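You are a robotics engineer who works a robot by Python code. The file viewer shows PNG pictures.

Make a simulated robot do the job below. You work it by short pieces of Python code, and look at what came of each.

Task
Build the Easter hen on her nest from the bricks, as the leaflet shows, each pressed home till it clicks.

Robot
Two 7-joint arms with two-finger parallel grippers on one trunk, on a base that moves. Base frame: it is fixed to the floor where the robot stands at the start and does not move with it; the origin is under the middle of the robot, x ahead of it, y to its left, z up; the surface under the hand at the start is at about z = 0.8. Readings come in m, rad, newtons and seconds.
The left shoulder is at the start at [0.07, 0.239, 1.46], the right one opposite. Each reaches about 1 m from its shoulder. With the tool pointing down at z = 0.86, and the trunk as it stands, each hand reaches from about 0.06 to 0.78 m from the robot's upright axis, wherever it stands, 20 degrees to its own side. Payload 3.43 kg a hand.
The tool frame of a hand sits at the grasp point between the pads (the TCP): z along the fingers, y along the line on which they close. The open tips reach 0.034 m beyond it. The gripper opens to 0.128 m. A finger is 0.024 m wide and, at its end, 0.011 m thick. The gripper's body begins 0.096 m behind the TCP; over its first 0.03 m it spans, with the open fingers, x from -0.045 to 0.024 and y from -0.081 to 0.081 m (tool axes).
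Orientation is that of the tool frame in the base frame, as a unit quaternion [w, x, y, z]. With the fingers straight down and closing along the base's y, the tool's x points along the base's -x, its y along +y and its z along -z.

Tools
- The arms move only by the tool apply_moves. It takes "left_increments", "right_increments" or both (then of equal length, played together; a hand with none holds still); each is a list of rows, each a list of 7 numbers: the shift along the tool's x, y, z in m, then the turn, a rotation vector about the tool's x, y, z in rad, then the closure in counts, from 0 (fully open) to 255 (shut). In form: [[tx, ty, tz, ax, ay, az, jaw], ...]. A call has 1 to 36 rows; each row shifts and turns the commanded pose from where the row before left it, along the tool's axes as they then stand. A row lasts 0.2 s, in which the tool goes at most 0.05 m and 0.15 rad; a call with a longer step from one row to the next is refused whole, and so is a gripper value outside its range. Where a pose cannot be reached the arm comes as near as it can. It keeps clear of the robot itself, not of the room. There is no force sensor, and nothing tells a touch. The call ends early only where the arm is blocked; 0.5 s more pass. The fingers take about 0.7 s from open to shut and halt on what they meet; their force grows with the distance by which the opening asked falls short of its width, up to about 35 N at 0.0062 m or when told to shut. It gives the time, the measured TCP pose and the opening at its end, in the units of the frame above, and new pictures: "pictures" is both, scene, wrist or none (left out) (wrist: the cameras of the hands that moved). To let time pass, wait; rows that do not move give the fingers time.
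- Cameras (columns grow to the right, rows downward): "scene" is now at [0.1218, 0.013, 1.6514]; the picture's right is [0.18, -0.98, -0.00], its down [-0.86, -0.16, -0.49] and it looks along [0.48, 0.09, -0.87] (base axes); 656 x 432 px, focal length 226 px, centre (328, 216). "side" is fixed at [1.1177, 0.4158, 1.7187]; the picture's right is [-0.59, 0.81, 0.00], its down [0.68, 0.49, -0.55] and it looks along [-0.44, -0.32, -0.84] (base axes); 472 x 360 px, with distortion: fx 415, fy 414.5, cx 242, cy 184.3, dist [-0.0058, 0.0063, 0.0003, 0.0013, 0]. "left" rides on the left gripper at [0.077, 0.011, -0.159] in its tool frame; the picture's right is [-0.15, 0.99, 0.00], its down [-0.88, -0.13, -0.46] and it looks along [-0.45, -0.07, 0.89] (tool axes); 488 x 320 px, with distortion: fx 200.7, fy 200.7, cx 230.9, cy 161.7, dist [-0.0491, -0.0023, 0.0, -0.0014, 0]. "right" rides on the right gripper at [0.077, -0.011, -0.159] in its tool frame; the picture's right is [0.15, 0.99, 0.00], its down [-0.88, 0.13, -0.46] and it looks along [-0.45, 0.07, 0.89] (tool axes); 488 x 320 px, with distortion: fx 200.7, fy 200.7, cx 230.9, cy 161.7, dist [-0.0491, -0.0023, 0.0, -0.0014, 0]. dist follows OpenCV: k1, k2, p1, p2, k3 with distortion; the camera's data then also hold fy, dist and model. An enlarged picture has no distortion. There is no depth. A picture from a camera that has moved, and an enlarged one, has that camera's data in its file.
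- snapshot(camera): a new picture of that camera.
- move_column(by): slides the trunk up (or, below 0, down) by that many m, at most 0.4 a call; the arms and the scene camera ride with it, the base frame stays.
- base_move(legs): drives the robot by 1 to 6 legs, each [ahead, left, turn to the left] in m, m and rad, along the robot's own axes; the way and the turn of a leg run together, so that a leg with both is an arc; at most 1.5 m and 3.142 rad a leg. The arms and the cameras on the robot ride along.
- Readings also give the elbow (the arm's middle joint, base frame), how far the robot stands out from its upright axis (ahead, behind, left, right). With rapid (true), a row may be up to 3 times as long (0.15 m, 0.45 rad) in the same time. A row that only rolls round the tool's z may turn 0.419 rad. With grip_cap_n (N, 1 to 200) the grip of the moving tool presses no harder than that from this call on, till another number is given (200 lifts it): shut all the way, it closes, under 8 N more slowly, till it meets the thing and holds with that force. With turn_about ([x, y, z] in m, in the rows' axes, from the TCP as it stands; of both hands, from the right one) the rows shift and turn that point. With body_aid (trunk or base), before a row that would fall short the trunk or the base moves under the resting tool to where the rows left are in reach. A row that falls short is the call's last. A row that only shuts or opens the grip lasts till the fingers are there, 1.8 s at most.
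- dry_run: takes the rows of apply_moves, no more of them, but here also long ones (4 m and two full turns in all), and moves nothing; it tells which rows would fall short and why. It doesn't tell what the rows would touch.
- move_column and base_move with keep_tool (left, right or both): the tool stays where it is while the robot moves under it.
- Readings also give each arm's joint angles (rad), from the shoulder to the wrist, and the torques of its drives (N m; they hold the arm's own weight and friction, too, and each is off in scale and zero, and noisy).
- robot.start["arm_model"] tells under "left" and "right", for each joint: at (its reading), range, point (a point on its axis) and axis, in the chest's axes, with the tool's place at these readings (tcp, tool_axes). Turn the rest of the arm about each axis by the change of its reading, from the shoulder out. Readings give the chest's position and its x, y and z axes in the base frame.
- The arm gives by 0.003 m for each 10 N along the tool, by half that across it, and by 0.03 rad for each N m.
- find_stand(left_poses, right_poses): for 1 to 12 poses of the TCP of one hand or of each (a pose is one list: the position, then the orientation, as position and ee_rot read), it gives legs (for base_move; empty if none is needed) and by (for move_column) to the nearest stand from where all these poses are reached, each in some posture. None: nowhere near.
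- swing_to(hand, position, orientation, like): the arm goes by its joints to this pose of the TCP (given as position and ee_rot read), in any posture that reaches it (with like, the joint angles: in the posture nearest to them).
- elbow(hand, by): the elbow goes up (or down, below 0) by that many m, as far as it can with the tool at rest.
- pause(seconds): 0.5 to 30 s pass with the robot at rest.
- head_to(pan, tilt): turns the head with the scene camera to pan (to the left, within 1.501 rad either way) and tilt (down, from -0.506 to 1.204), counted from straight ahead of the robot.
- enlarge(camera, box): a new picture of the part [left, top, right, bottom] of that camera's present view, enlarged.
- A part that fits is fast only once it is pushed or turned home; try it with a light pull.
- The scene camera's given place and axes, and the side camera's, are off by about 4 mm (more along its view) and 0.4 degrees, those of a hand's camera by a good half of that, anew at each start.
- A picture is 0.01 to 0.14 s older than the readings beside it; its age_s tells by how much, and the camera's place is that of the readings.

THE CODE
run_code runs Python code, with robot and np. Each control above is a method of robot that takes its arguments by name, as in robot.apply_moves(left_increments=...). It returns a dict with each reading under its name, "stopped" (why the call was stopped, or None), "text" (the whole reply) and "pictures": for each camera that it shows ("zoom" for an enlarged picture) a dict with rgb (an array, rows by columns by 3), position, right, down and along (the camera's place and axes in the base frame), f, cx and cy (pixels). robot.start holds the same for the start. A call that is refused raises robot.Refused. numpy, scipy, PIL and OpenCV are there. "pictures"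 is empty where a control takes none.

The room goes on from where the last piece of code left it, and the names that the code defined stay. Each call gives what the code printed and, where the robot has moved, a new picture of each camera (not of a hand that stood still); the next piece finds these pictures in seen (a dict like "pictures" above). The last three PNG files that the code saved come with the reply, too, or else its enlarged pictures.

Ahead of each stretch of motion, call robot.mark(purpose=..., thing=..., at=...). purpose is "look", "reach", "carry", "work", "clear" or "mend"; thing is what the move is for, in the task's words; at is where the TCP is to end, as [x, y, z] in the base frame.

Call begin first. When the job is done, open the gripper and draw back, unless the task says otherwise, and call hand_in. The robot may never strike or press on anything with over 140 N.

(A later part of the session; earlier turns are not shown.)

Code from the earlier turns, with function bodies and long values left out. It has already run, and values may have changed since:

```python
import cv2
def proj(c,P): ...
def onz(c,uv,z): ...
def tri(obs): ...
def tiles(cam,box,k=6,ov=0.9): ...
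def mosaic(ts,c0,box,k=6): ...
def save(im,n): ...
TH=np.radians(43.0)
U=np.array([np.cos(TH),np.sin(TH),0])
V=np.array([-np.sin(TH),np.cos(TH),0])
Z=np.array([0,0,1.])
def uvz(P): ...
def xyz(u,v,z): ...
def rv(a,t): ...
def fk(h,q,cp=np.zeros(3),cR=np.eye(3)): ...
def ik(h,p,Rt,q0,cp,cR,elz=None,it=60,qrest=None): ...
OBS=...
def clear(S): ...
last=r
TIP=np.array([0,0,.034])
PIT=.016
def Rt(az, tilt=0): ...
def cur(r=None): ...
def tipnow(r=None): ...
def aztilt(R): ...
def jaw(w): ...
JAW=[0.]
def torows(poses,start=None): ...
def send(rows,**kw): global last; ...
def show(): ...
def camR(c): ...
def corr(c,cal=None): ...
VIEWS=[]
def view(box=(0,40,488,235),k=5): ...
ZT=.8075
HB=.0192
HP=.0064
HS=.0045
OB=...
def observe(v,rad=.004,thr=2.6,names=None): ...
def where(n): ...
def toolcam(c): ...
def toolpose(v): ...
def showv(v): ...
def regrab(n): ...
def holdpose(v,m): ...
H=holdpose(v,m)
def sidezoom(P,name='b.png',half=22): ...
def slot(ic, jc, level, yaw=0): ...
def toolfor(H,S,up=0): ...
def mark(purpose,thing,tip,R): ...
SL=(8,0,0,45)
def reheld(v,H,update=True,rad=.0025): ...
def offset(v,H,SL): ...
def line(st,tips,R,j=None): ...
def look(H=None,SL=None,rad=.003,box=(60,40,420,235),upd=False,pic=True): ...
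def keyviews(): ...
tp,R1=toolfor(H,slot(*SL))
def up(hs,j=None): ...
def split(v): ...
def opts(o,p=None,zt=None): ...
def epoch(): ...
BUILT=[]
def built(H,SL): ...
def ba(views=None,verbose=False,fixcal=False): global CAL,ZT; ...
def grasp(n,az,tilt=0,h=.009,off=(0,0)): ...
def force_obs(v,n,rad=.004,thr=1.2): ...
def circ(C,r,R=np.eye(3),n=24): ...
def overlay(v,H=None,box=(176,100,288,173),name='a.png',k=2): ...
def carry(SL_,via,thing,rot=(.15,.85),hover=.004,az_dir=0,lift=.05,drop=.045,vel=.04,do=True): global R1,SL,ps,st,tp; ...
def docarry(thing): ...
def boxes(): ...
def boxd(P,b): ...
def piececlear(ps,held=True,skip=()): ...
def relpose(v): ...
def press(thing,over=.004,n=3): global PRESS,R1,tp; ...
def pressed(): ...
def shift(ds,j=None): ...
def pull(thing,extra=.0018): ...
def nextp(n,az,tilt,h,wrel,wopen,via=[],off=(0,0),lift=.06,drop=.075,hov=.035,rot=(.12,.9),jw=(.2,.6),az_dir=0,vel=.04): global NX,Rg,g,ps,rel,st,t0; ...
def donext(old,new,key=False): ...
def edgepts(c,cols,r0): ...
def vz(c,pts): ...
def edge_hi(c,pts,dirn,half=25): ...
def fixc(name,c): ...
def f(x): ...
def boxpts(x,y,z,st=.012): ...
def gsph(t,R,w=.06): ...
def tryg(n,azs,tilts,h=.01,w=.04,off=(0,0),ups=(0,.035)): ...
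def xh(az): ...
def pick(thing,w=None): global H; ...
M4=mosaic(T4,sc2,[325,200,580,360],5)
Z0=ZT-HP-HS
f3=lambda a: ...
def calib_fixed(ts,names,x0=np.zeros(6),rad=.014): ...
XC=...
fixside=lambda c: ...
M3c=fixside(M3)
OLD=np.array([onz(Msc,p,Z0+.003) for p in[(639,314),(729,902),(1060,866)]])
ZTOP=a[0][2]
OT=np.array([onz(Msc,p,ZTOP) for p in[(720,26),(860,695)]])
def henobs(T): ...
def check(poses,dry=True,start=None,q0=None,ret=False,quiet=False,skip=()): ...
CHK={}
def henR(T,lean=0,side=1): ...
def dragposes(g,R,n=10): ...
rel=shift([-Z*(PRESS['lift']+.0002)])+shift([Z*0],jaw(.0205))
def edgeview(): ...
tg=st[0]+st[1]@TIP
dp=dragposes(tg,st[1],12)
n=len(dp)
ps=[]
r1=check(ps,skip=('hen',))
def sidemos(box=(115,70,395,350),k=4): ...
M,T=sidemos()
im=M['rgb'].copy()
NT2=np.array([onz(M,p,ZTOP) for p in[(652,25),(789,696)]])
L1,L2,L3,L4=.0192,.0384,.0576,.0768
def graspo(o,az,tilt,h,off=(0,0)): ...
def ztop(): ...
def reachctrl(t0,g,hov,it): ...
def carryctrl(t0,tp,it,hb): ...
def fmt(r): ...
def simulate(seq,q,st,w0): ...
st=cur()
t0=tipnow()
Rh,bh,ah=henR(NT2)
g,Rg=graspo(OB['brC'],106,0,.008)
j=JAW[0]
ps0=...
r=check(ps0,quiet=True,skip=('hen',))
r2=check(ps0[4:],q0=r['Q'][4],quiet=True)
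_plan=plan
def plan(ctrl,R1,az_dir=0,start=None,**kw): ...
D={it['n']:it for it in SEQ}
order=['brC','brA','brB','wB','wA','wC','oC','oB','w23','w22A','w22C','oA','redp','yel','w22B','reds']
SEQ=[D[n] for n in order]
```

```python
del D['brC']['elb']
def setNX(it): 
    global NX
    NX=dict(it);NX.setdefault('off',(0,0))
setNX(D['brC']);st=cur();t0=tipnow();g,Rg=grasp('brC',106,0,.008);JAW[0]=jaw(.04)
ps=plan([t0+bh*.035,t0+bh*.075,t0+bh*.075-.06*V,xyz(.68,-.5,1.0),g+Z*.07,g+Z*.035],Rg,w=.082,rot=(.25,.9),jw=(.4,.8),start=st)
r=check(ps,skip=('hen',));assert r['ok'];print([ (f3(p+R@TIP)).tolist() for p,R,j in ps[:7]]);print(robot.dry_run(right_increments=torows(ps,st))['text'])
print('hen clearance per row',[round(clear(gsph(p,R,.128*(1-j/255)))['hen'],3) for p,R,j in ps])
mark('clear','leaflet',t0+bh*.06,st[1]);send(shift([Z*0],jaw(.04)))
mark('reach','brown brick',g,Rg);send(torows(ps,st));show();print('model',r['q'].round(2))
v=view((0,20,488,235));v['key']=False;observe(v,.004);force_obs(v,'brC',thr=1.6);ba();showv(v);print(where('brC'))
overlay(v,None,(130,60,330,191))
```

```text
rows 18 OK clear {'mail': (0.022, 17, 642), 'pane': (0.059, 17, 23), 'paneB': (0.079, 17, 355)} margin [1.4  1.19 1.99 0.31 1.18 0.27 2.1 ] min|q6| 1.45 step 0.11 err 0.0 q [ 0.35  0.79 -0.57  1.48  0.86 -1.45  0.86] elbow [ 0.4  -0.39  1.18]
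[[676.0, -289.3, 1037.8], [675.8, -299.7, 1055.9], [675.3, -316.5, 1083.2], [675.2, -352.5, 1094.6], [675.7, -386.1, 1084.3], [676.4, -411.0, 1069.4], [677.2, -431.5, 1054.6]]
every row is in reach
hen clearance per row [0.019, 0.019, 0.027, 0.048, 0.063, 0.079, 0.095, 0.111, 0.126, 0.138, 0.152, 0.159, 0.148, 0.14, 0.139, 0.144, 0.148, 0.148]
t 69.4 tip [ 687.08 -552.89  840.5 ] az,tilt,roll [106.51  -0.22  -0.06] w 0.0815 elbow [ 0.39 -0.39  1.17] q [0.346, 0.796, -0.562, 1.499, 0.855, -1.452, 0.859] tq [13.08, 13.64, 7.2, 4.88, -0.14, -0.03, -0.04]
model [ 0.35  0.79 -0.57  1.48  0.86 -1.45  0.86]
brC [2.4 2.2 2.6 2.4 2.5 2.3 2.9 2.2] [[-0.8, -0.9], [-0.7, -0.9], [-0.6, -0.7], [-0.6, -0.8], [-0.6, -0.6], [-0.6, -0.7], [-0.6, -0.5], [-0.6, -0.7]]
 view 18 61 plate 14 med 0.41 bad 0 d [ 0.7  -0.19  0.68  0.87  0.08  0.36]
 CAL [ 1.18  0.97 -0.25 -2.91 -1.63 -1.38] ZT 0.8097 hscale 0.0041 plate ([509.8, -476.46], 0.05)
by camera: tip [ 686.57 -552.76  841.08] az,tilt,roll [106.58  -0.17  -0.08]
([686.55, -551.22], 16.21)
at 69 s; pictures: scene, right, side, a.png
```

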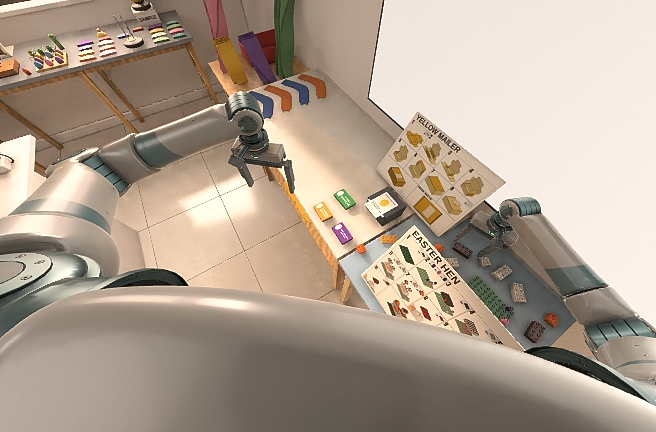

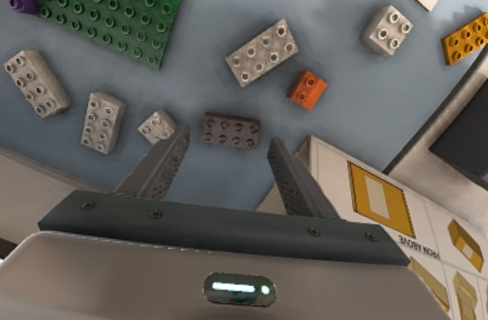

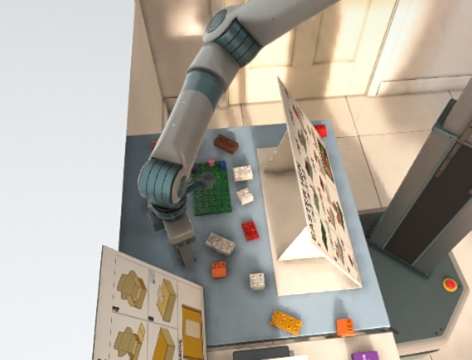

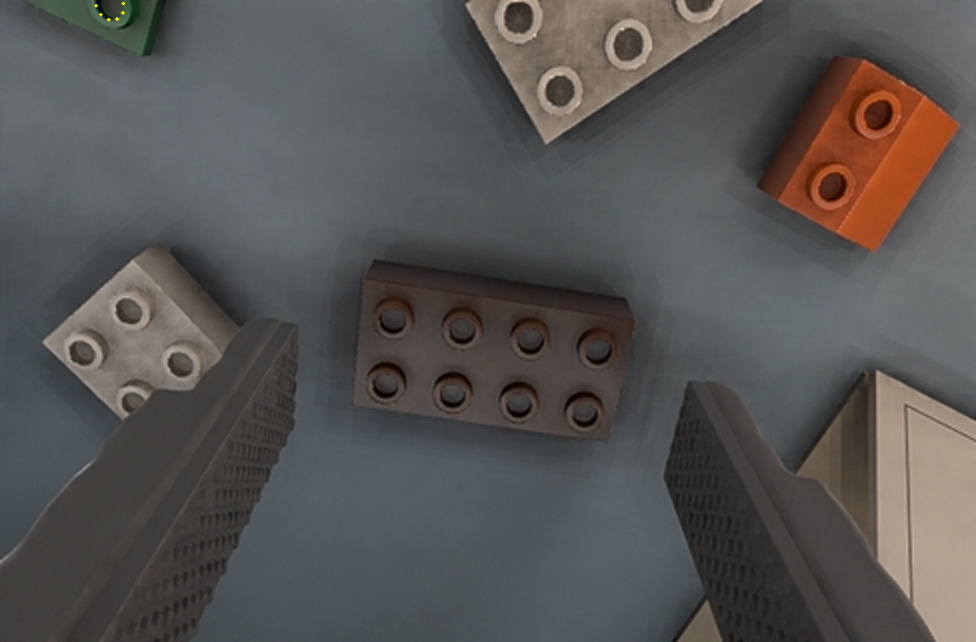

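```python
def pick(thing,w=None,dv=np.zeros(3),dsl=np.zeros(3)):
    global H
    n=NX['n'];v=VIEWS[-1];g,Rg=grasp(n,NX['az'],NX['tilt'],NX['h'],NX['off']);g=g+dv;st=toolpose(v);t0=st[0]+st[1]@TIP
    ps=plan([np.r_[g[:2],g[2]+.7*(t0[2]-g[2])],np.r_[g[:2],g[2]+.3*(t0[2]-g[2])],g],Rg,w=w,start=st,v=.012,acc=.005,rot=(0,.5),jw=(0,.4),vend=.003)
    r=check(ps,quiet=True);print(fmt(r));piececlear(ps,False);assert r['margin'].min()>.15 and r['q6']>.35
    mark('reach',thing,g,Rg);send(torows(ps,st)+[[0,0,0,0,0,0,255.]]);show();print('wanted',(uvz(g)*1000).round(2))
    print('before',where(n));m=regrab(n);OB[m]['p'][:2]+=dsl[:2];OB[m]['p0']=OB[m]['p'].copy();v=view((0,20,488,235));v['key']=False;observe(v,.004);force_obs(v,m);ba();showv(v);H=holdpose(v,m);print('after',where(m));overlay(v,H,name='b.png');return v
def prep(it=None):
    global SL,tp,R1,ps,st
    it=it or NX;SL=it['SL'];tp,R1=toolfor(H,slot(*SL),HS+.005);st=toolpose(VIEWS[-1]);t0=st[0]+st[1]@TIP
    ps=plan(carryctrl(t0,tp,it,it['h']),R1,rot=it.get('rot2',(.15,.85)),start=st,v=it.get('vel',.04));r=check(ps,quiet=True);print('rows',len(ps),fmt(r));print('to',np.round(aztilt(R1),1),f3(tp));piececlear(ps)
    d=robot.dry_run(right_increments=torows(ps,st)[:36])['text'];print(d);return r['ok'] and 'every row is in reach' in d
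def docarry(thing):
    qm=CHK['q'];mark('carry',thing,tp,R1);send(torows(ps,st));show();print('model q',qm.round(2))
    v=look(H,SL,pic=False,rad=.004,box=(30,30,450,235));v['key']=False;overlay(v,H);return v
v=pick('brown brick',w=.076);prep()
```

```text
ok  mg 0.56 q6 1.38 step 0.03 {'mail': (22, 642)} elb [ 0.41 -0.38  1.16] q [ 0.3  0.7 -0.6  1.4  0.8 -1.4  0.8]
near (mm,row): {('fing', 'brC'): (6.0, 4.0)}
t 71.7 tip [ 686.22 -550.63  806.7 ] az,tilt,roll [106.15   0.     0.  ] w 0.0622 elbow [ 0.4  -0.38  1.16] q [0.333, 0.756, -0.576, 1.419, 0.82, -1.386, 0.836] tq [12.71, 13.72, 7.03, 4.68, -0.12, -0.19, -0.03]
wanted [ 686.55 -551.22  806.8 ]
before ([686.55, -551.22], 16.21)
brC_g19 [2.8 2.4 2.9 2.5 3.1 2.4 3.  2.5] [[1.2, 1.2], [1.2, 1.3], [1.1, 1.3], [1.3, 1.2], [1.1, 1.3], [1.2, 1.2], [1.1, 1.2], [1.1, 1.2]]
 view 19 52 plate 12 med 0.53 bad 0 d [-0.23  0.44  0.6  -1.09 -0.63 -1.62]
 CAL [ 1.12  1.09 -0.27 -3.21 -1.62 -1.87] ZT 0.80977 hscale 0.0037 plate ([510.01, -476.32], 0.07)
by camera: tip [ 687.55 -550.71  806.43] az,tilt,roll [106.11   0.11  -0.02]
in hand: bottom centre [-0.3   0.06 41.57] yaw rel 89.83
after ([687.7, -551.0], 16.27)
rows 9 ok  mg 0.54 q6 1.27 step 0.11 {'mail': (33, 114)} elb [ 0.26 -0.35  1.21] q [-0.1  1.  -0.4  1.7  0.9 -1.3  1.2]
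to [89.9  0.1 -0. ] [ 542.  -492.   822.3]
near (mm,row): {('piece', 'plate'): (5.0, 8.0)}
every row is in reach
at 72 s; pictures: scene, right, side, b.png
```

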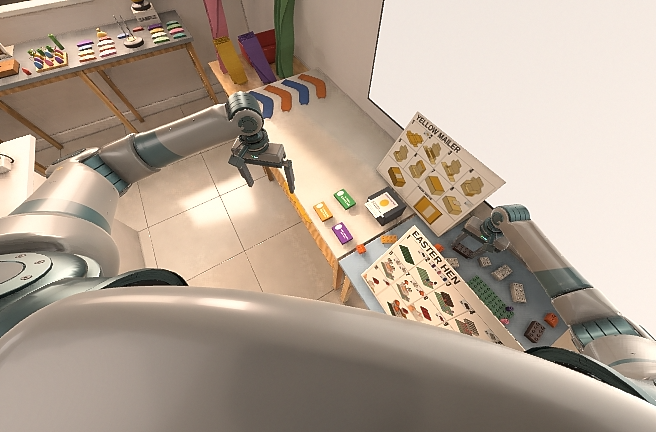

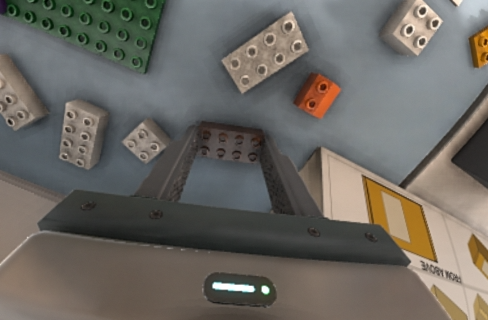

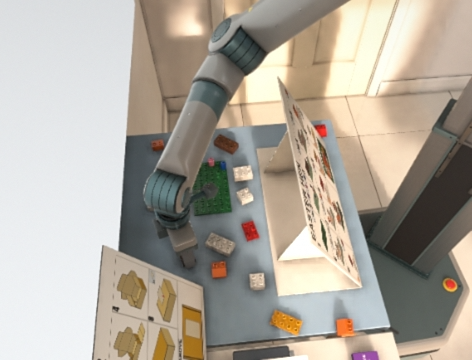

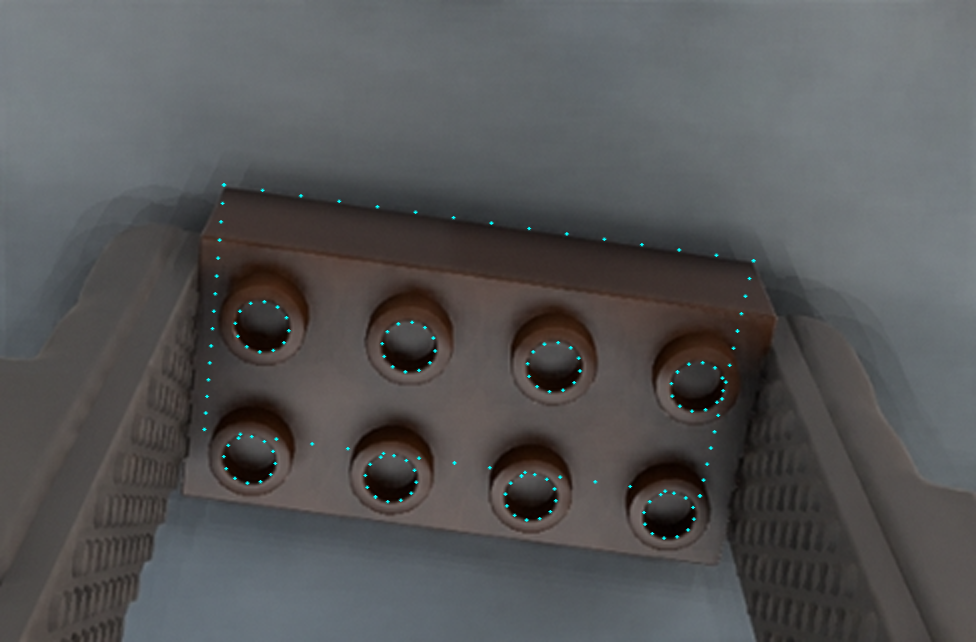

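```python
v=docarry('brown brick')
```

```text
t 74.0 tip [ 541.3  -492.64  823.8 ] az,tilt,roll [89.72  0.1   0.05] w 0.0622 elbow [ 0.26 -0.35  1.21] q [-0.119, 0.991, -0.358, 1.754, 0.876, -1.267, 1.189] tq [5.21, 17.62, 7.41, 4.56, -0.15, -0.04, 0.01]
model q [-0.1   0.99 -0.37  1.74  0.88 -1.27  1.19]
 view 20 75 plate 41 med 0.54 bad 1 d [-0.39 -0.13  0.82 -0.07 -0.49  0.7 ]
 CAL [ 1.01  1.17 -0.2  -3.17 -1.36 -1.41] ZT 0.80989 hscale 0.0027 plate ([510.02, -476.38], 0.06)
by camera: tip [ 541.89 -492.3   821.92] az,tilt,roll [89.79  0.18  0.  ]
held studs shift [[0.09, -0.06], [0.15, -0.05], [0.0, -0.01], [0.14, -0.09], [0.03, 0.04], [0.14, -0.12], [-0.07, -0.16], [-0.12, -0.11]] [2.9 2.5 3.  2.6 3.1 2.6 3.1 2.7]
piece - seat (u,v,z mm) [-0.09 -0.28  8.97] turn about u,v,z [-0.06 -0.02 -0.1 ]
at 74 s; pictures: scene, right, side, a.png
```

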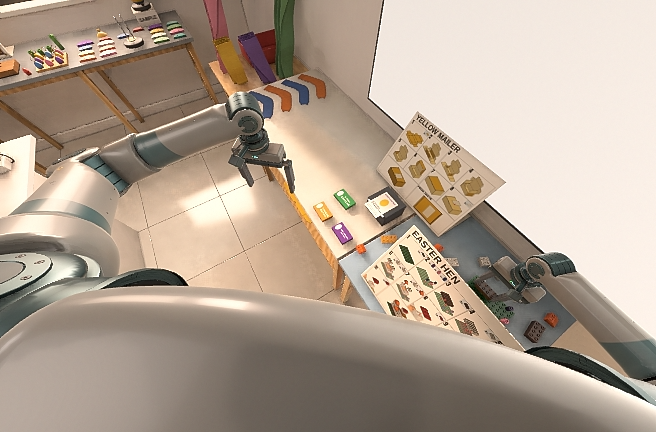

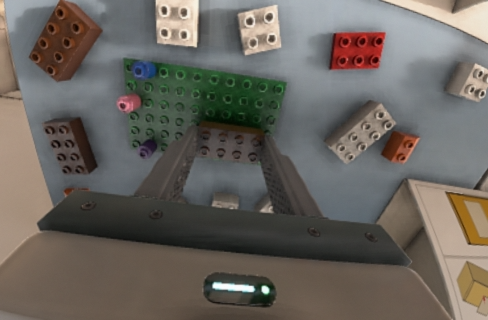

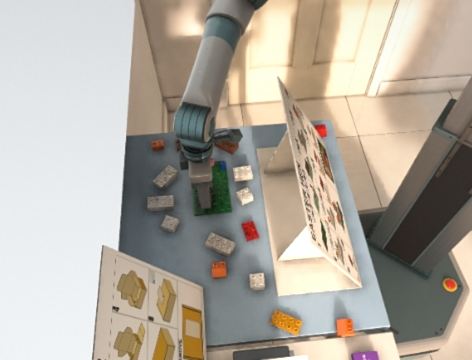

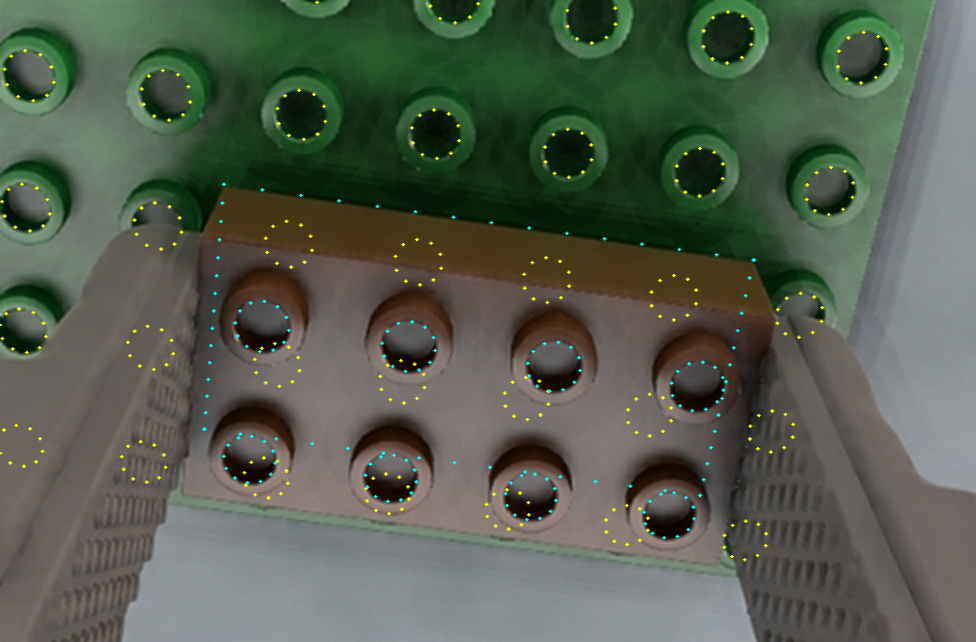

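```python
HELD=[True]
_observe=observe
def observe(v,rad=.004,thr=2.4,names=None):
    _observe(v,rad,thr,names)
    if JAW[0]>254 and HELD[0]:
        a,b=np.array(H['size'])*PIT/2+.002;P=H['t']+np.array([(x,y,z) for x in(-a,a) for y in(-b,b) for z in(0,H['h']+HS)])@H['R'].T
        c=toolcam({});X=(P-c['position'])@camR(c);hull=cv2.convexHull((X[:,:2]/X[:,2:]).astype(np.float32))
        v['obs']=[o for o in v['obs'] if cv2.pointPolygonTest(hull,(float(o[2]),float(o[3])),False)<0]
_pick=pick
def pick(*a,**k):
    HELD[0]=False
    try:return _pick(*a,**k)
    finally:HELD[0]=True
d=press('brown brick',over=.006)
```

```text
t 75.4 tip [ 542.57 -492.51  816.4 ] az,tilt,roll [89.87  0.45 -0.18] w 0.0622 elbow [ 0.26 -0.35  1.21] q [-0.106, 0.977, -0.367, 1.728, 0.867, -1.262, 1.176] tq [2.12, 11.73, 2.69, 0.53, -0.16, 0.64, -0.08]
loose 21 tip [ 542.12 -492.33  815.69] [89.78  0.37 -0.11] med px 0.13
plate 40 tip [ 541.96 -492.13  815.9 ] [89.93  0.37 -0.01] med px 0.28
held studs shift [[0.09, -0.05], [0.11, -0.09], [-0.0, 0.06], [0.11, -0.09], [-0.0, 0.03], [0.11, -0.12], [-0.03, -0.09], [-0.09, -0.01]] [3.  2.7 3.  2.6 3.1 2.6 3.1 2.5]
PRESSED piece - seat [-0.02 -0.14  2.94] turn [-0.26 -0.01  0.04]
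at 75 s; pictures: scene, right, side, a.png
```

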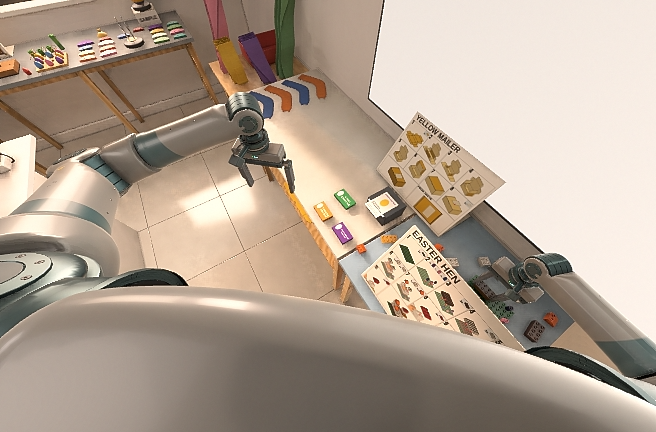

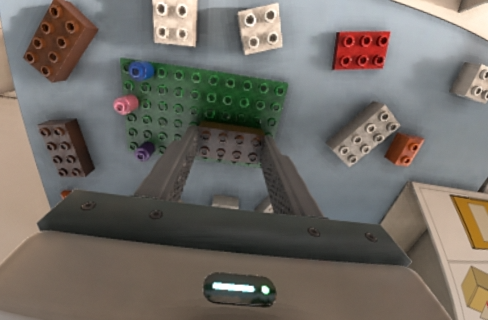

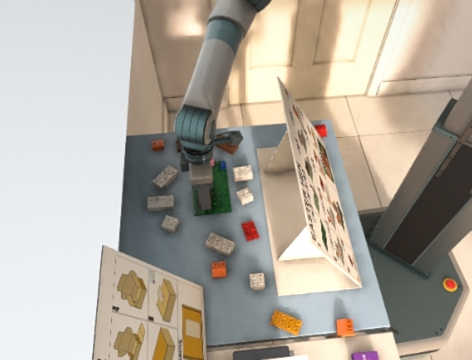

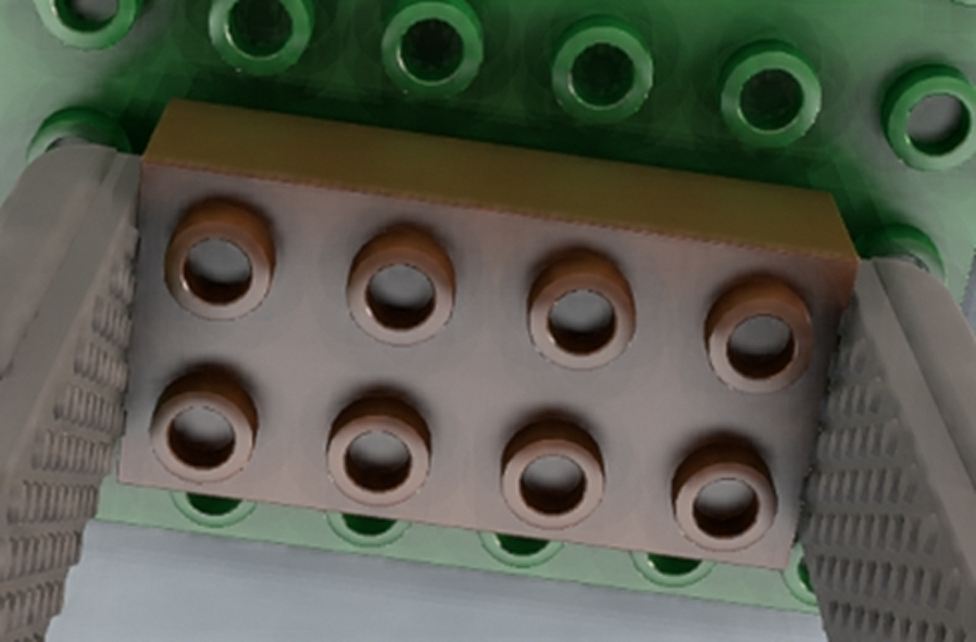

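```python
def more(x,n=2):
    send(shift([-PRESS['d']*x/n]*n));PRESS['over']+=x;show();return pressed()
d=more(.004)
```

```text
t 76.0 tip [ 541.85 -492.9   813.  ] az,tilt,roll [89.71  0.35 -0.22] w 0.0622 elbow [ 0.26 -0.35  1.2 ] q [-0.103, 0.972, -0.37, 1.719, 0.867, -1.258, 1.171] tq [2.15, 10.69, 2.28, 0.48, -0.27, 0.93, -0.04]
loose 20 tip [ 542.13 -492.35  812.82] [89.79  0.26 -0.15] med px 0.17
plate 40 tip [ 541.97 -492.16  812.92] [89.93  0.26 -0.1 ] med px 0.31
held studs shift [[0.08, -0.04], [0.1, -0.1], [-0.04, 0.02], [0.09, -0.09], [-0.01, -0.01], [0.11, -0.12], [-0.03, -0.09], [-0.09, 0.0]] [2.9 2.7 3.  2.6 3.  2.6 3.1 2.6]
PRESSED piece - seat [-0.02 -0.15 -0.03] turn [-0.15  0.08  0.04]
at 76 s; pictures: scene, side, a.png
```

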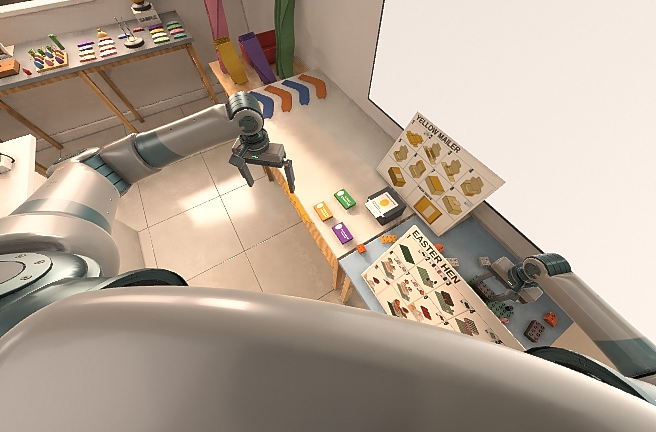

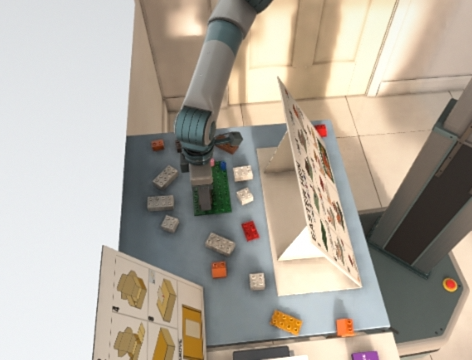

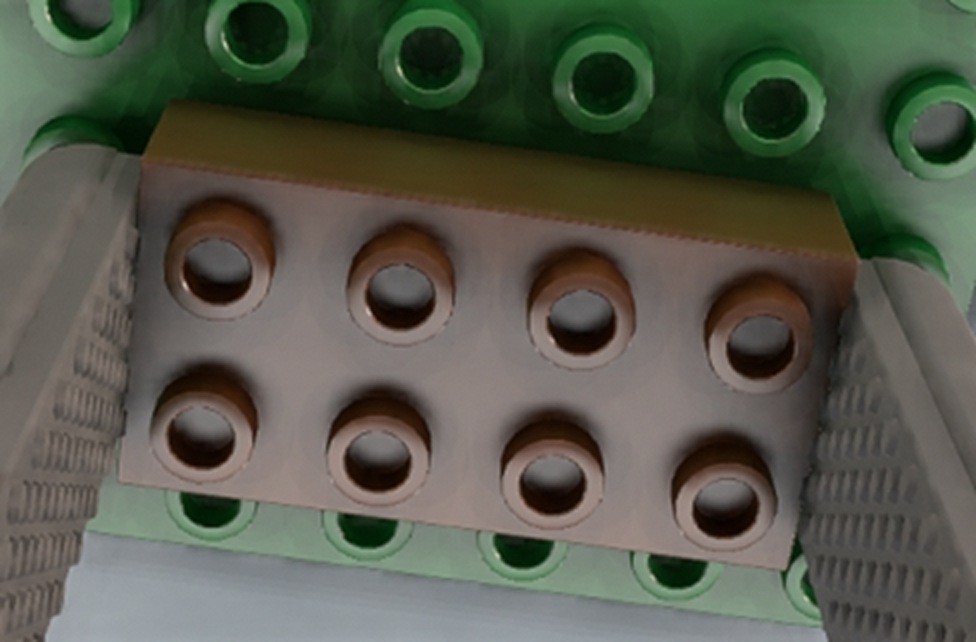

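```python
def nextp(it,hov=.035):
    global rel,ps,st,g,Rg,t0,NXT
    dn=PRESS['lift']+.0002;wrel=NX['wrel']
    st=PRESS['o'].get('loose',PRESS['o']['plate']);t0=st[0]+st[1]@TIP
    rel=shift([-Z*dn])+shift([Z*0],jaw(wrel));j=JAW[0];JAW[0]=jaw(wrel);BUILT.append((H['name'],SL,H['size'],H['h']))
    try:
        g,Rg=grasp(it['n'],it['az'],it['tilt'],it['h'],it.get('off',(0,0)));g=g+it.get('dv',0);NXT=it
        ctrl=reachctrl(t0,g,hov,it);ctrl.insert(1,t0+Z*.03)
        ps=plan(ctrl,Rg,w=it['w'],rot=it.get('rot1',(.15,.88)),jw=it.get('jw',(.2,.6)),start=st,v=it.get('vel',.04))
        r=check(ps,quiet=True);print('rows',len(ps),fmt(r));piececlear([(st[0],st[1],jaw(wrel))]+ps+[(g-Rg@TIP,Rg,jaw(it['w']))],False)
    finally: BUILT.pop();JAW[0]=j
    d=robot.dry_run(right_increments=torows(ps,st)[:36])['text'];print(d);return r['ok'] and 'every row is in reach' in d
def donext(old,new,key=False):
    qm=CHK['q'];mark('clear',old,t0+Z*.04,st[1]);send(rel);epoch();built(H,SL);setNX(NXT)
    mark('reach',new,g,Rg);send(torows(ps,st));show();print('model q',qm.round(2))
    v=view((0,20,488,235));v['key']=key;observe(v,.004);force_obs(v,NX['n'],thr=1.6);ba();showv(v);print(NX['n'],where(NX['n']));overlay(v,None,(130,60,330,191));return v
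pull('brown brick',.0015);nextp(D['brA'])
```

```text
t 76.9 tip [ 542.54 -491.56  813.7 ] az,tilt,roll [89.82  0.15 -0.06] w 0.0622 elbow [ 0.26 -0.34  1.21] q [-0.113, 0.977, -0.365, 1.733, 0.867, -1.257, 1.18] tq [5.23, 18.14, 7.73, 4.8, 0.02, -0.03, -0.08]
loose 19 tip [ 542.4  -492.23  813.11] [89.79  0.19 -0.02] med px 0.14
plate 40 tip [ 541.95 -492.16  812.95] [89.93  0.26 -0.09] med px 0.27
held studs shift [[0.09, -0.06], [0.11, -0.09], [-0.01, 0.02], [0.12, -0.08], [-0.01, 0.01], [0.11, -0.12], [-0.02, -0.12], [-0.08, -0.04]] [2.9 2.7 3.1 2.6 3.1 2.6 3.1 2.6]
PULL: hand rose (mm) against {'loose': np.float64(0.29), 'plate': np.float64(0.03)}
rows 12 ok  mg 0.43 q6 0.64 step 0.11 {} elb [ 0.19 -0.39  1.39] q [-0.7  1.5 -0.4  1.9  0.9 -0.6  0.6]
near (mm,row): {('fing', 'plate'): (2.7, 0.0), ('fing', 'built brC_g19'): (3.8, 0.0), ('fing', 'brA'): (9.0, 13.0)}
every row is in reach
at 77 s; pictures: scene, side, 839_zoom.png, 840_zoom.png, 841_zoom.png
```

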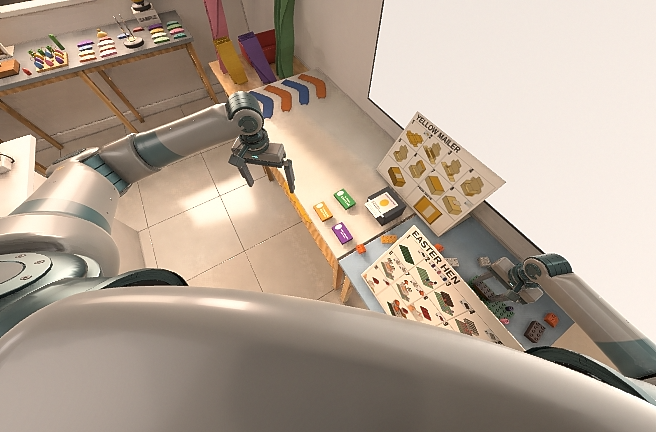

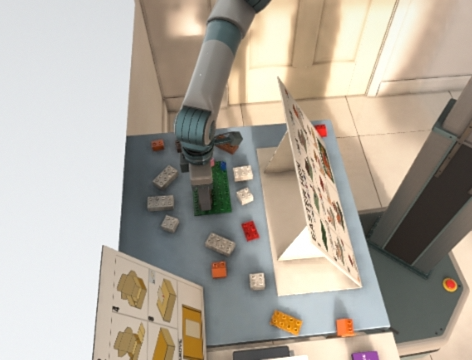

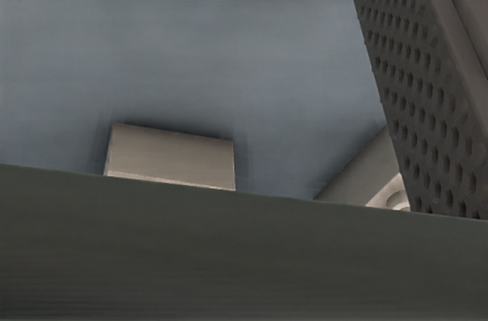

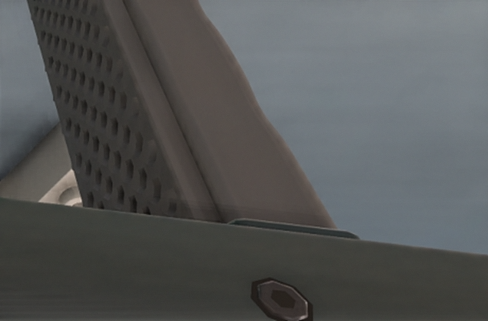

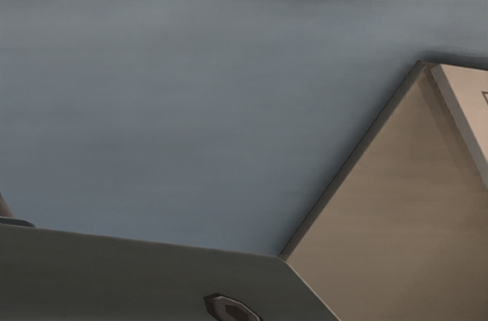

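```python
keep=(rel,ps,st,g,Rg,t0,NXT)
r=check(ps,quiet=True);print(r['Q'].round(2))
rng=np.random.default_rng(0)
cp=np.array(last['chest position']);cR=np.array(last['chest axes']).T
for dz in(-.03,-.015,.015,.03):
    q=np.array(last['right_joint angles']);z0=fk('right',q,cp,cR)[2][3][2];q,e=ik('right',st[0],st[1],q,cp,cR,elz=z0+dz)
    print(dz,fmt(check(ps,q0=q,quiet=True)))
for zs in(.86,.875):
    j=JAW[0];JAW[0]=jaw(.072);p2=plan([t0+Z*.018,t0+Z*.03,np.r_[t0[:2],zs],np.r_[g[:2],zs],g+Z*.035],Rg,w=.082,rot=(.15,.88),start=st);JAW[0]=j
    print(zs,fmt(check(p2+[(g-Rg@TIP,Rg,90)],quiet=True)))
tst=plan([t0+Z*.06,xyz(.44,-.47,.9)],Rt(200,45),start=st);print(fmt(check(tst,quiet=True)));print(robot.dry_run(right_increments=torows(tst,st)))
```

```text
[[-0.11  0.98 -0.36  1.73  0.87 -1.26  1.18]
 [-0.1   0.98 -0.37  1.74  0.87 -1.28  1.19]
 [-0.11  1.01 -0.35  1.79  0.89 -1.3   1.21]
 [-0.16  1.07 -0.33  1.84  0.92 -1.28  1.17]
 [-0.24  1.13 -0.32  1.87  0.94 -1.21  1.08]
 [-0.3   1.18 -0.32  1.9   0.95 -1.14  0.98]
 [-0.37  1.23 -0.32  1.92  0.96 -1.07  0.89]
 [-0.43  1.29 -0.33  1.93  0.96 -0.99  0.8 ]
 [-0.5   1.35 -0.34  1.94  0.96 -0.91  0.72]
 [-0.59  1.41 -0.35  1.95  0.94 -0.81  0.65]
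 [-0.67  1.47 -0.36  1.96  0.9  -0.7   0.62]
 [-0.72  1.48 -0.37  1.95  0.87 -0.64  0.65]
 [-0.72  1.46 -0.37  1.93  0.86 -0.65  0.63]]
-0.03 ok  mg 0.24 q6 0.81 step 0.13 {} elb [ 0.16 -0.34  1.36] q [-0.9  1.3 -0.   1.9  0.9 -0.8  0.4]
-0.015 ok  mg 0.31 q6 0.69 step 0.12 {} elb [ 0.18 -0.37  1.38] q [-0.8  1.4 -0.2  1.9  0.9 -0.7  0.6]
0.015 ok  mg 0.56 q6 0.61 step 0.09 {} elb [ 0.2 -0.4  1.4] q [-0.5  1.5 -0.6  1.9  0.8 -0.6  0.7]
0.03 ok  mg 0.56 q6 0.60 step 0.09 {} elb [ 0.21 -0.4   1.4 ] q [-0.4  1.5 -0.7  1.9  0.8 -0.6  0.7]
0.86 ok  mg 0.43 q6 0.65 step 0.14 {} elb [ 0.18 -0.36  1.35] q [-0.6  1.3 -0.4  1.8  0.9 -0.7  0.5]
0.875 ok  mg 0.4 q6 0.63 step 0.14 {} elb [ 0.18 -0.36  1.34] q [-0.6  1.3 -0.4  1.8  0.9 -0.7  0.5]
BAD mg 0.12 q6 0.03 step 0.17 {} elb [ 0.19 -0.38  1.38] q [-0.7  1.4 -0.3  1.4 -0.2  0.8  0.7]
{'stopped': None, 'text': 'every row is in reach', 'every row is in reach': '', 'pictures': {}}
at 77 s; pictures: scene, side
```

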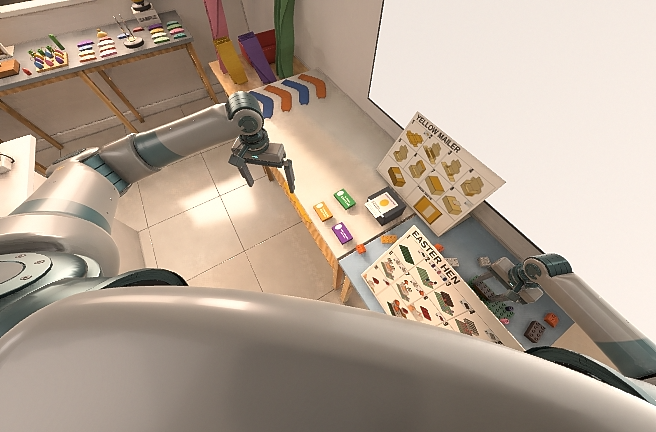

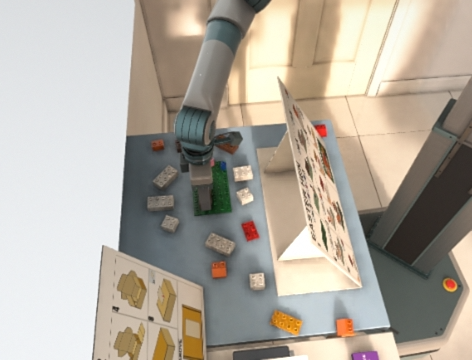

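```python
rel,ps,st,g,Rg,t0,NXT=keep;check(ps,quiet=True)
v=donext('brown brick','brown brick')
```

```text
t 81.2 tip [ 376.43 -423.16  842.8 ] az,tilt,roll [141.13   0.35   0.22] w 0.0815 elbow [ 0.2  -0.39  1.4 ] q [-0.7, 1.487, -0.421, 1.93, 0.853, -0.602, 0.66] tq [1.98, 16.83, 4.29, 1.58, 0.01, -0.05, -0.09]
model q [-0.72  1.46 -0.37  1.93  0.86 -0.65  0.63]
brA [3.1 2.8 3.2 4.1 3.7 4.2 4.1 4.3] [[0.9, -2.1], [0.8, -1.9], [0.9, -1.9], [0.8, -1.8], [1.0, -1.8], [0.9, -1.7], [1.1, -1.7], [1.0, -1.6]]
 view 24 27 plate 18 med 0.46 bad 0 d [ 0.51 -1.19  1.04  1.69  1.41 -0.81]
 CAL [ 1.    0.87 -0.16 -2.95 -1.26 -1.87] ZT 0.80975 hscale 0.005 plate ([510.03, -476.29], -0.06)
by camera: tip [ 376.87 -423.22  842.93] az,tilt,roll [141.04   0.16   0.25]
brA ([377.29, -422.07], 50.9)
at 81 s; pictures: scene, right, side, a.png
```

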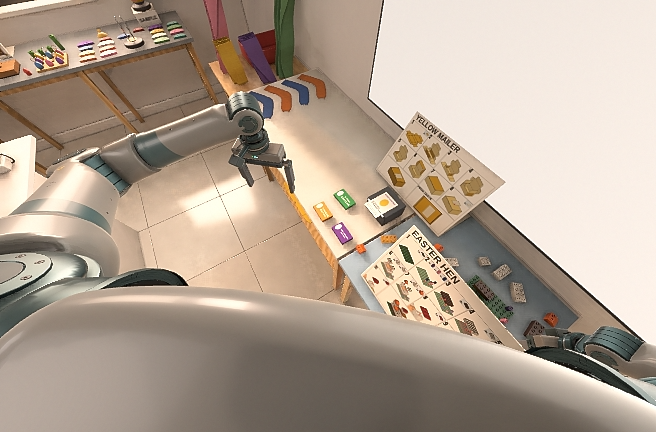

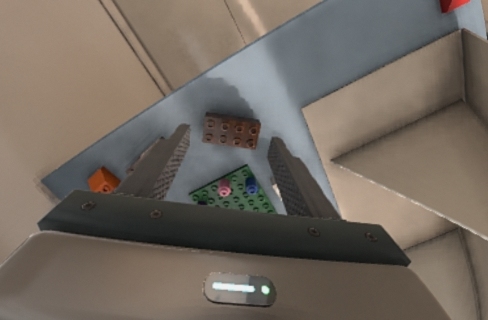

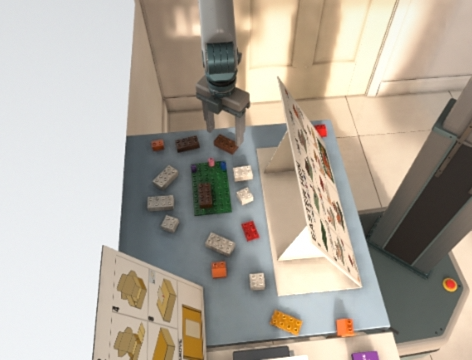

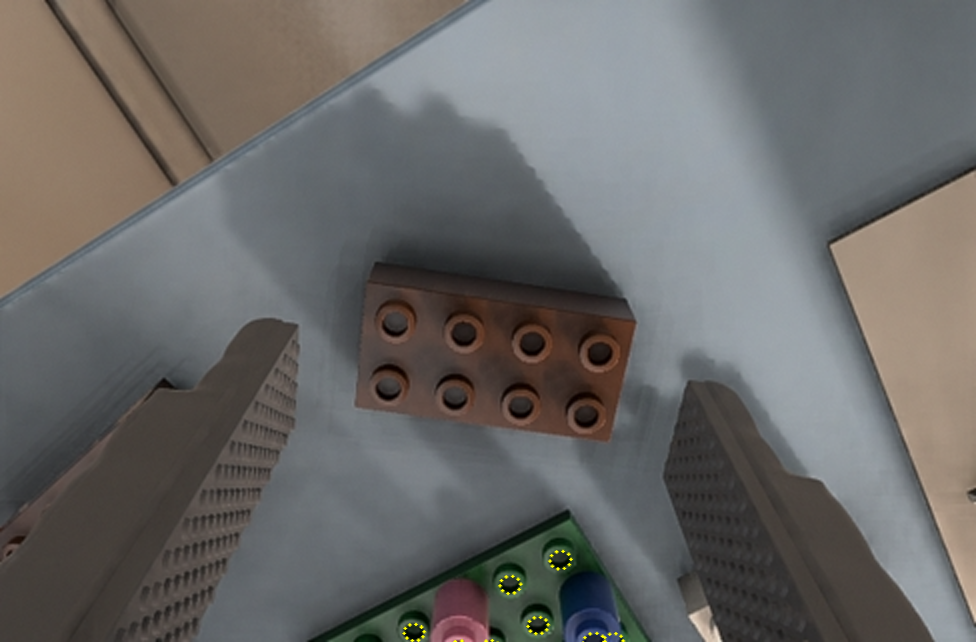

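```python
def carryctrl(t0,tp,it,hb):
    zs=max(ztop()+.02+hb,tp[2]+.035);a=np.r_[t0[:2],max(zs,t0[2]+.05)];b=np.r_[tp[:2],zs]
    return [t0+Z*.014,a]+[xyz(*p) for p in it.get('via2',[])]+[b,tp+Z*.018,tp]
def prep(it=None):
    global SL,tp,R1,ps,st
    it=it or NX;SL=it['SL'];tp,R1=toolfor(H,slot(*SL),HS+.005);ao=it.get('aoff',(0,0));tp=tp+ao[0]*U+ao[1]*V;st=toolpose(VIEWS[-1]);t0=st[0]+st[1]@TIP
    ps=plan(it['ctrl2'](t0,tp) if 'ctrl2' in it else carryctrl(t0,tp,it,it['h']),R1,rot=it.get('rot2',(.15,.78)),start=st,v=it.get('vel',.04),acc=.008,vend=.003);r=check(ps,quiet=True);print('rows',len(ps),fmt(r));print('to',np.round(aztilt(R1),1),f3(tp));piececlear(ps)
    d=robot.dry_run(right_increments=torows(ps,st)[:36])['text'];print(d);return r['ok'] and 'every row is in reach' in d
NX['aoff']=(0,.0025)
v=pick('brown brick',w=.078);prep()
```

```text
ok  mg 0.45 q6 0.60 step 0.05 {} elb [ 0.18 -0.36  1.35] q [-0.6  1.3 -0.4  1.8  0.9 -0.7  0.5]
near (mm,row): {('fing', 'brA'): (7.0, 2.25)}
t 83.4 tip [ 378.13 -421.89  808.7 ] az,tilt,roll [141.24   0.11  -0.12] w 0.0622 elbow [ 0.18 -0.37  1.35] q [-0.6, 1.347, -0.447, 1.847, 0.864, -0.682, 0.531] tq [0.47, 17.74, 4.65, 2.15, 0.02, -0.1, -0.07]
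wanted [ 377.29 -422.07  806.85]
before ([377.29, -422.07], 50.9)
brA_g25 [3.2 3.  3.3 4.2 3.8 3.8 3.9 3.6] [[0.6, -0.4], [0.5, -0.3], [0.6, -0.2], [0.4, -0.1], [0.6, -0.1], [0.5, -0.0], [0.6, -0.0], [0.4, 0.1]]
 view 25 17 plate 4 med 0.36 bad 0 d [ 0.18 -0.47  0.99  1.24  1.04  1.87]
 CAL [ 1.01  1.01 -0.24 -2.88 -1.25 -1.55] ZT 0.8098 hscale 0.0047 plate ([510.06, -476.03], 0.06)
by camera: tip [ 378.03 -422.    807.54] az,tilt,roll [141.15  -0.06  -0.03]
in hand: bottom centre [ 0.71  0.04 42.64] yaw rel 90.06
after ([377.5, -421.52], 51.09)
rows 13 ok  mg 0.48 q6 0.66 step 0.10 {} elb [ 0.25 -0.34  1.21] q [-0.2  1.  -0.4  1.8  0.8 -1.3  1.3]
to [90.1 -0.1 -0. ] [ 542.  -458.2  823.4]
near (mm,row): {('piece', 'built brC_g19'): (2.5, 12.0), ('fing', 'built brC_g19'): (5.7, 11.25), ('piece', 'plate'): (5.0, 12.0)}
every row is in reach
at 83 s; pictures: scene, right, side, b.png
```

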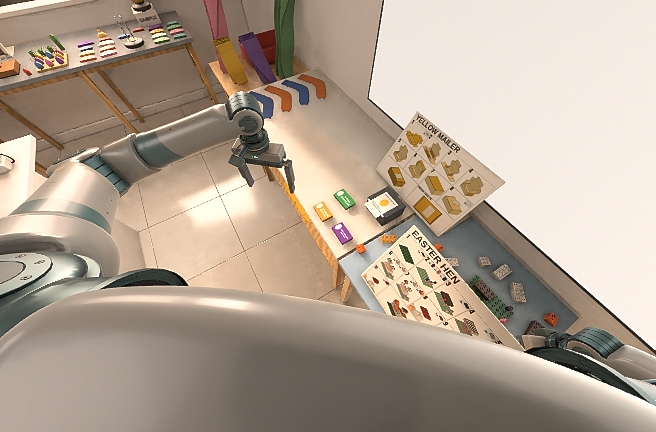

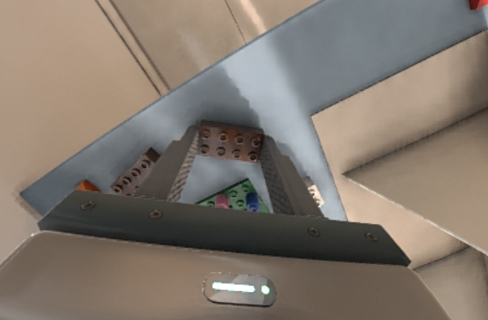

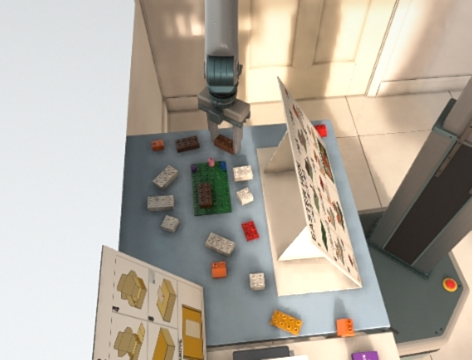

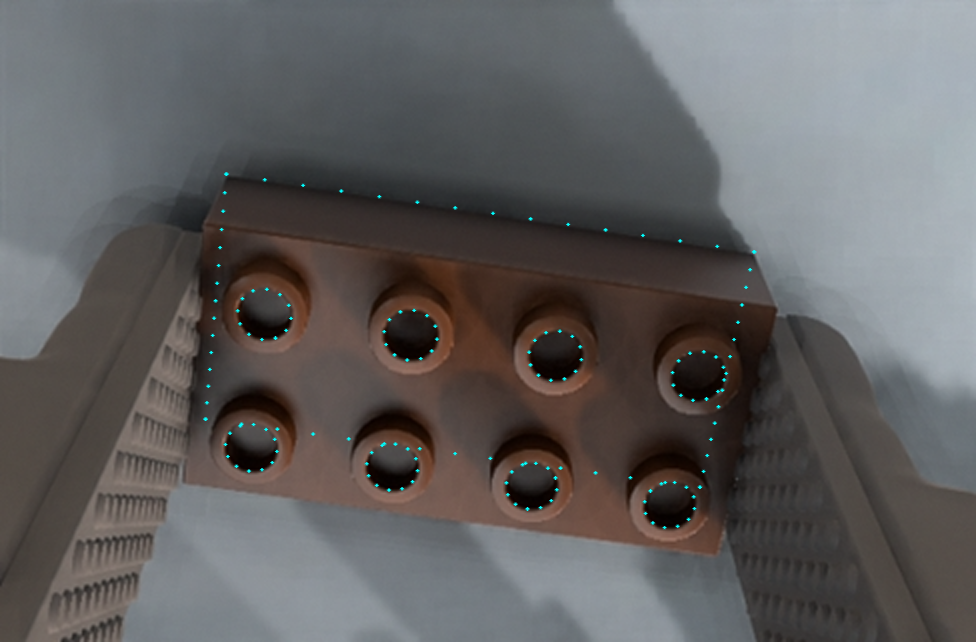

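```python
v=docarry('brown brick')
```

```text
t 86.6 tip [ 542.85 -458.03  823.8 ] az,tilt,roll [90.08  0.06  0.15] w 0.0622 elbow [ 0.25 -0.34  1.22] q [-0.176, 1.002, -0.365, 1.847, 0.84, -1.262, 1.271] tq [4.19, 16.82, 7.24, 4.48, 0.03, -0.15, -0.07]
model q [-0.15  0.99 -0.38  1.83  0.84 -1.28  1.26]
 view 26 71 plate 39 med 0.52 bad 5 d [-0.19 -0.13  0.86 -1.96  2.72 -3.37]
 CAL [ 1.    1.11 -0.19 -3.57 -1.01 -1.85] ZT 0.80987 hscale 0.0019 plate ([510.27, -476.09], -0.09)
by camera: tip [ 542.03 -457.92  822.86] az,tilt,roll [90.21  0.09  0.23]
held studs shift [[0.07, -0.36], [0.18, -0.18], [-0.01, -0.19], [0.13, -0.11], [0.03, -0.15], [0.13, -0.28], [0.01, -0.45], [-0.05, -0.22]] [3.  2.7 3.  3.  3.  2.7 3.  2.7]
piece - seat (u,v,z mm) [-0.19  2.91  8.85] turn about u,v,z [-0.15 -0.26  0.23]
at 87 s; pictures: scene, right, side, a.png
```

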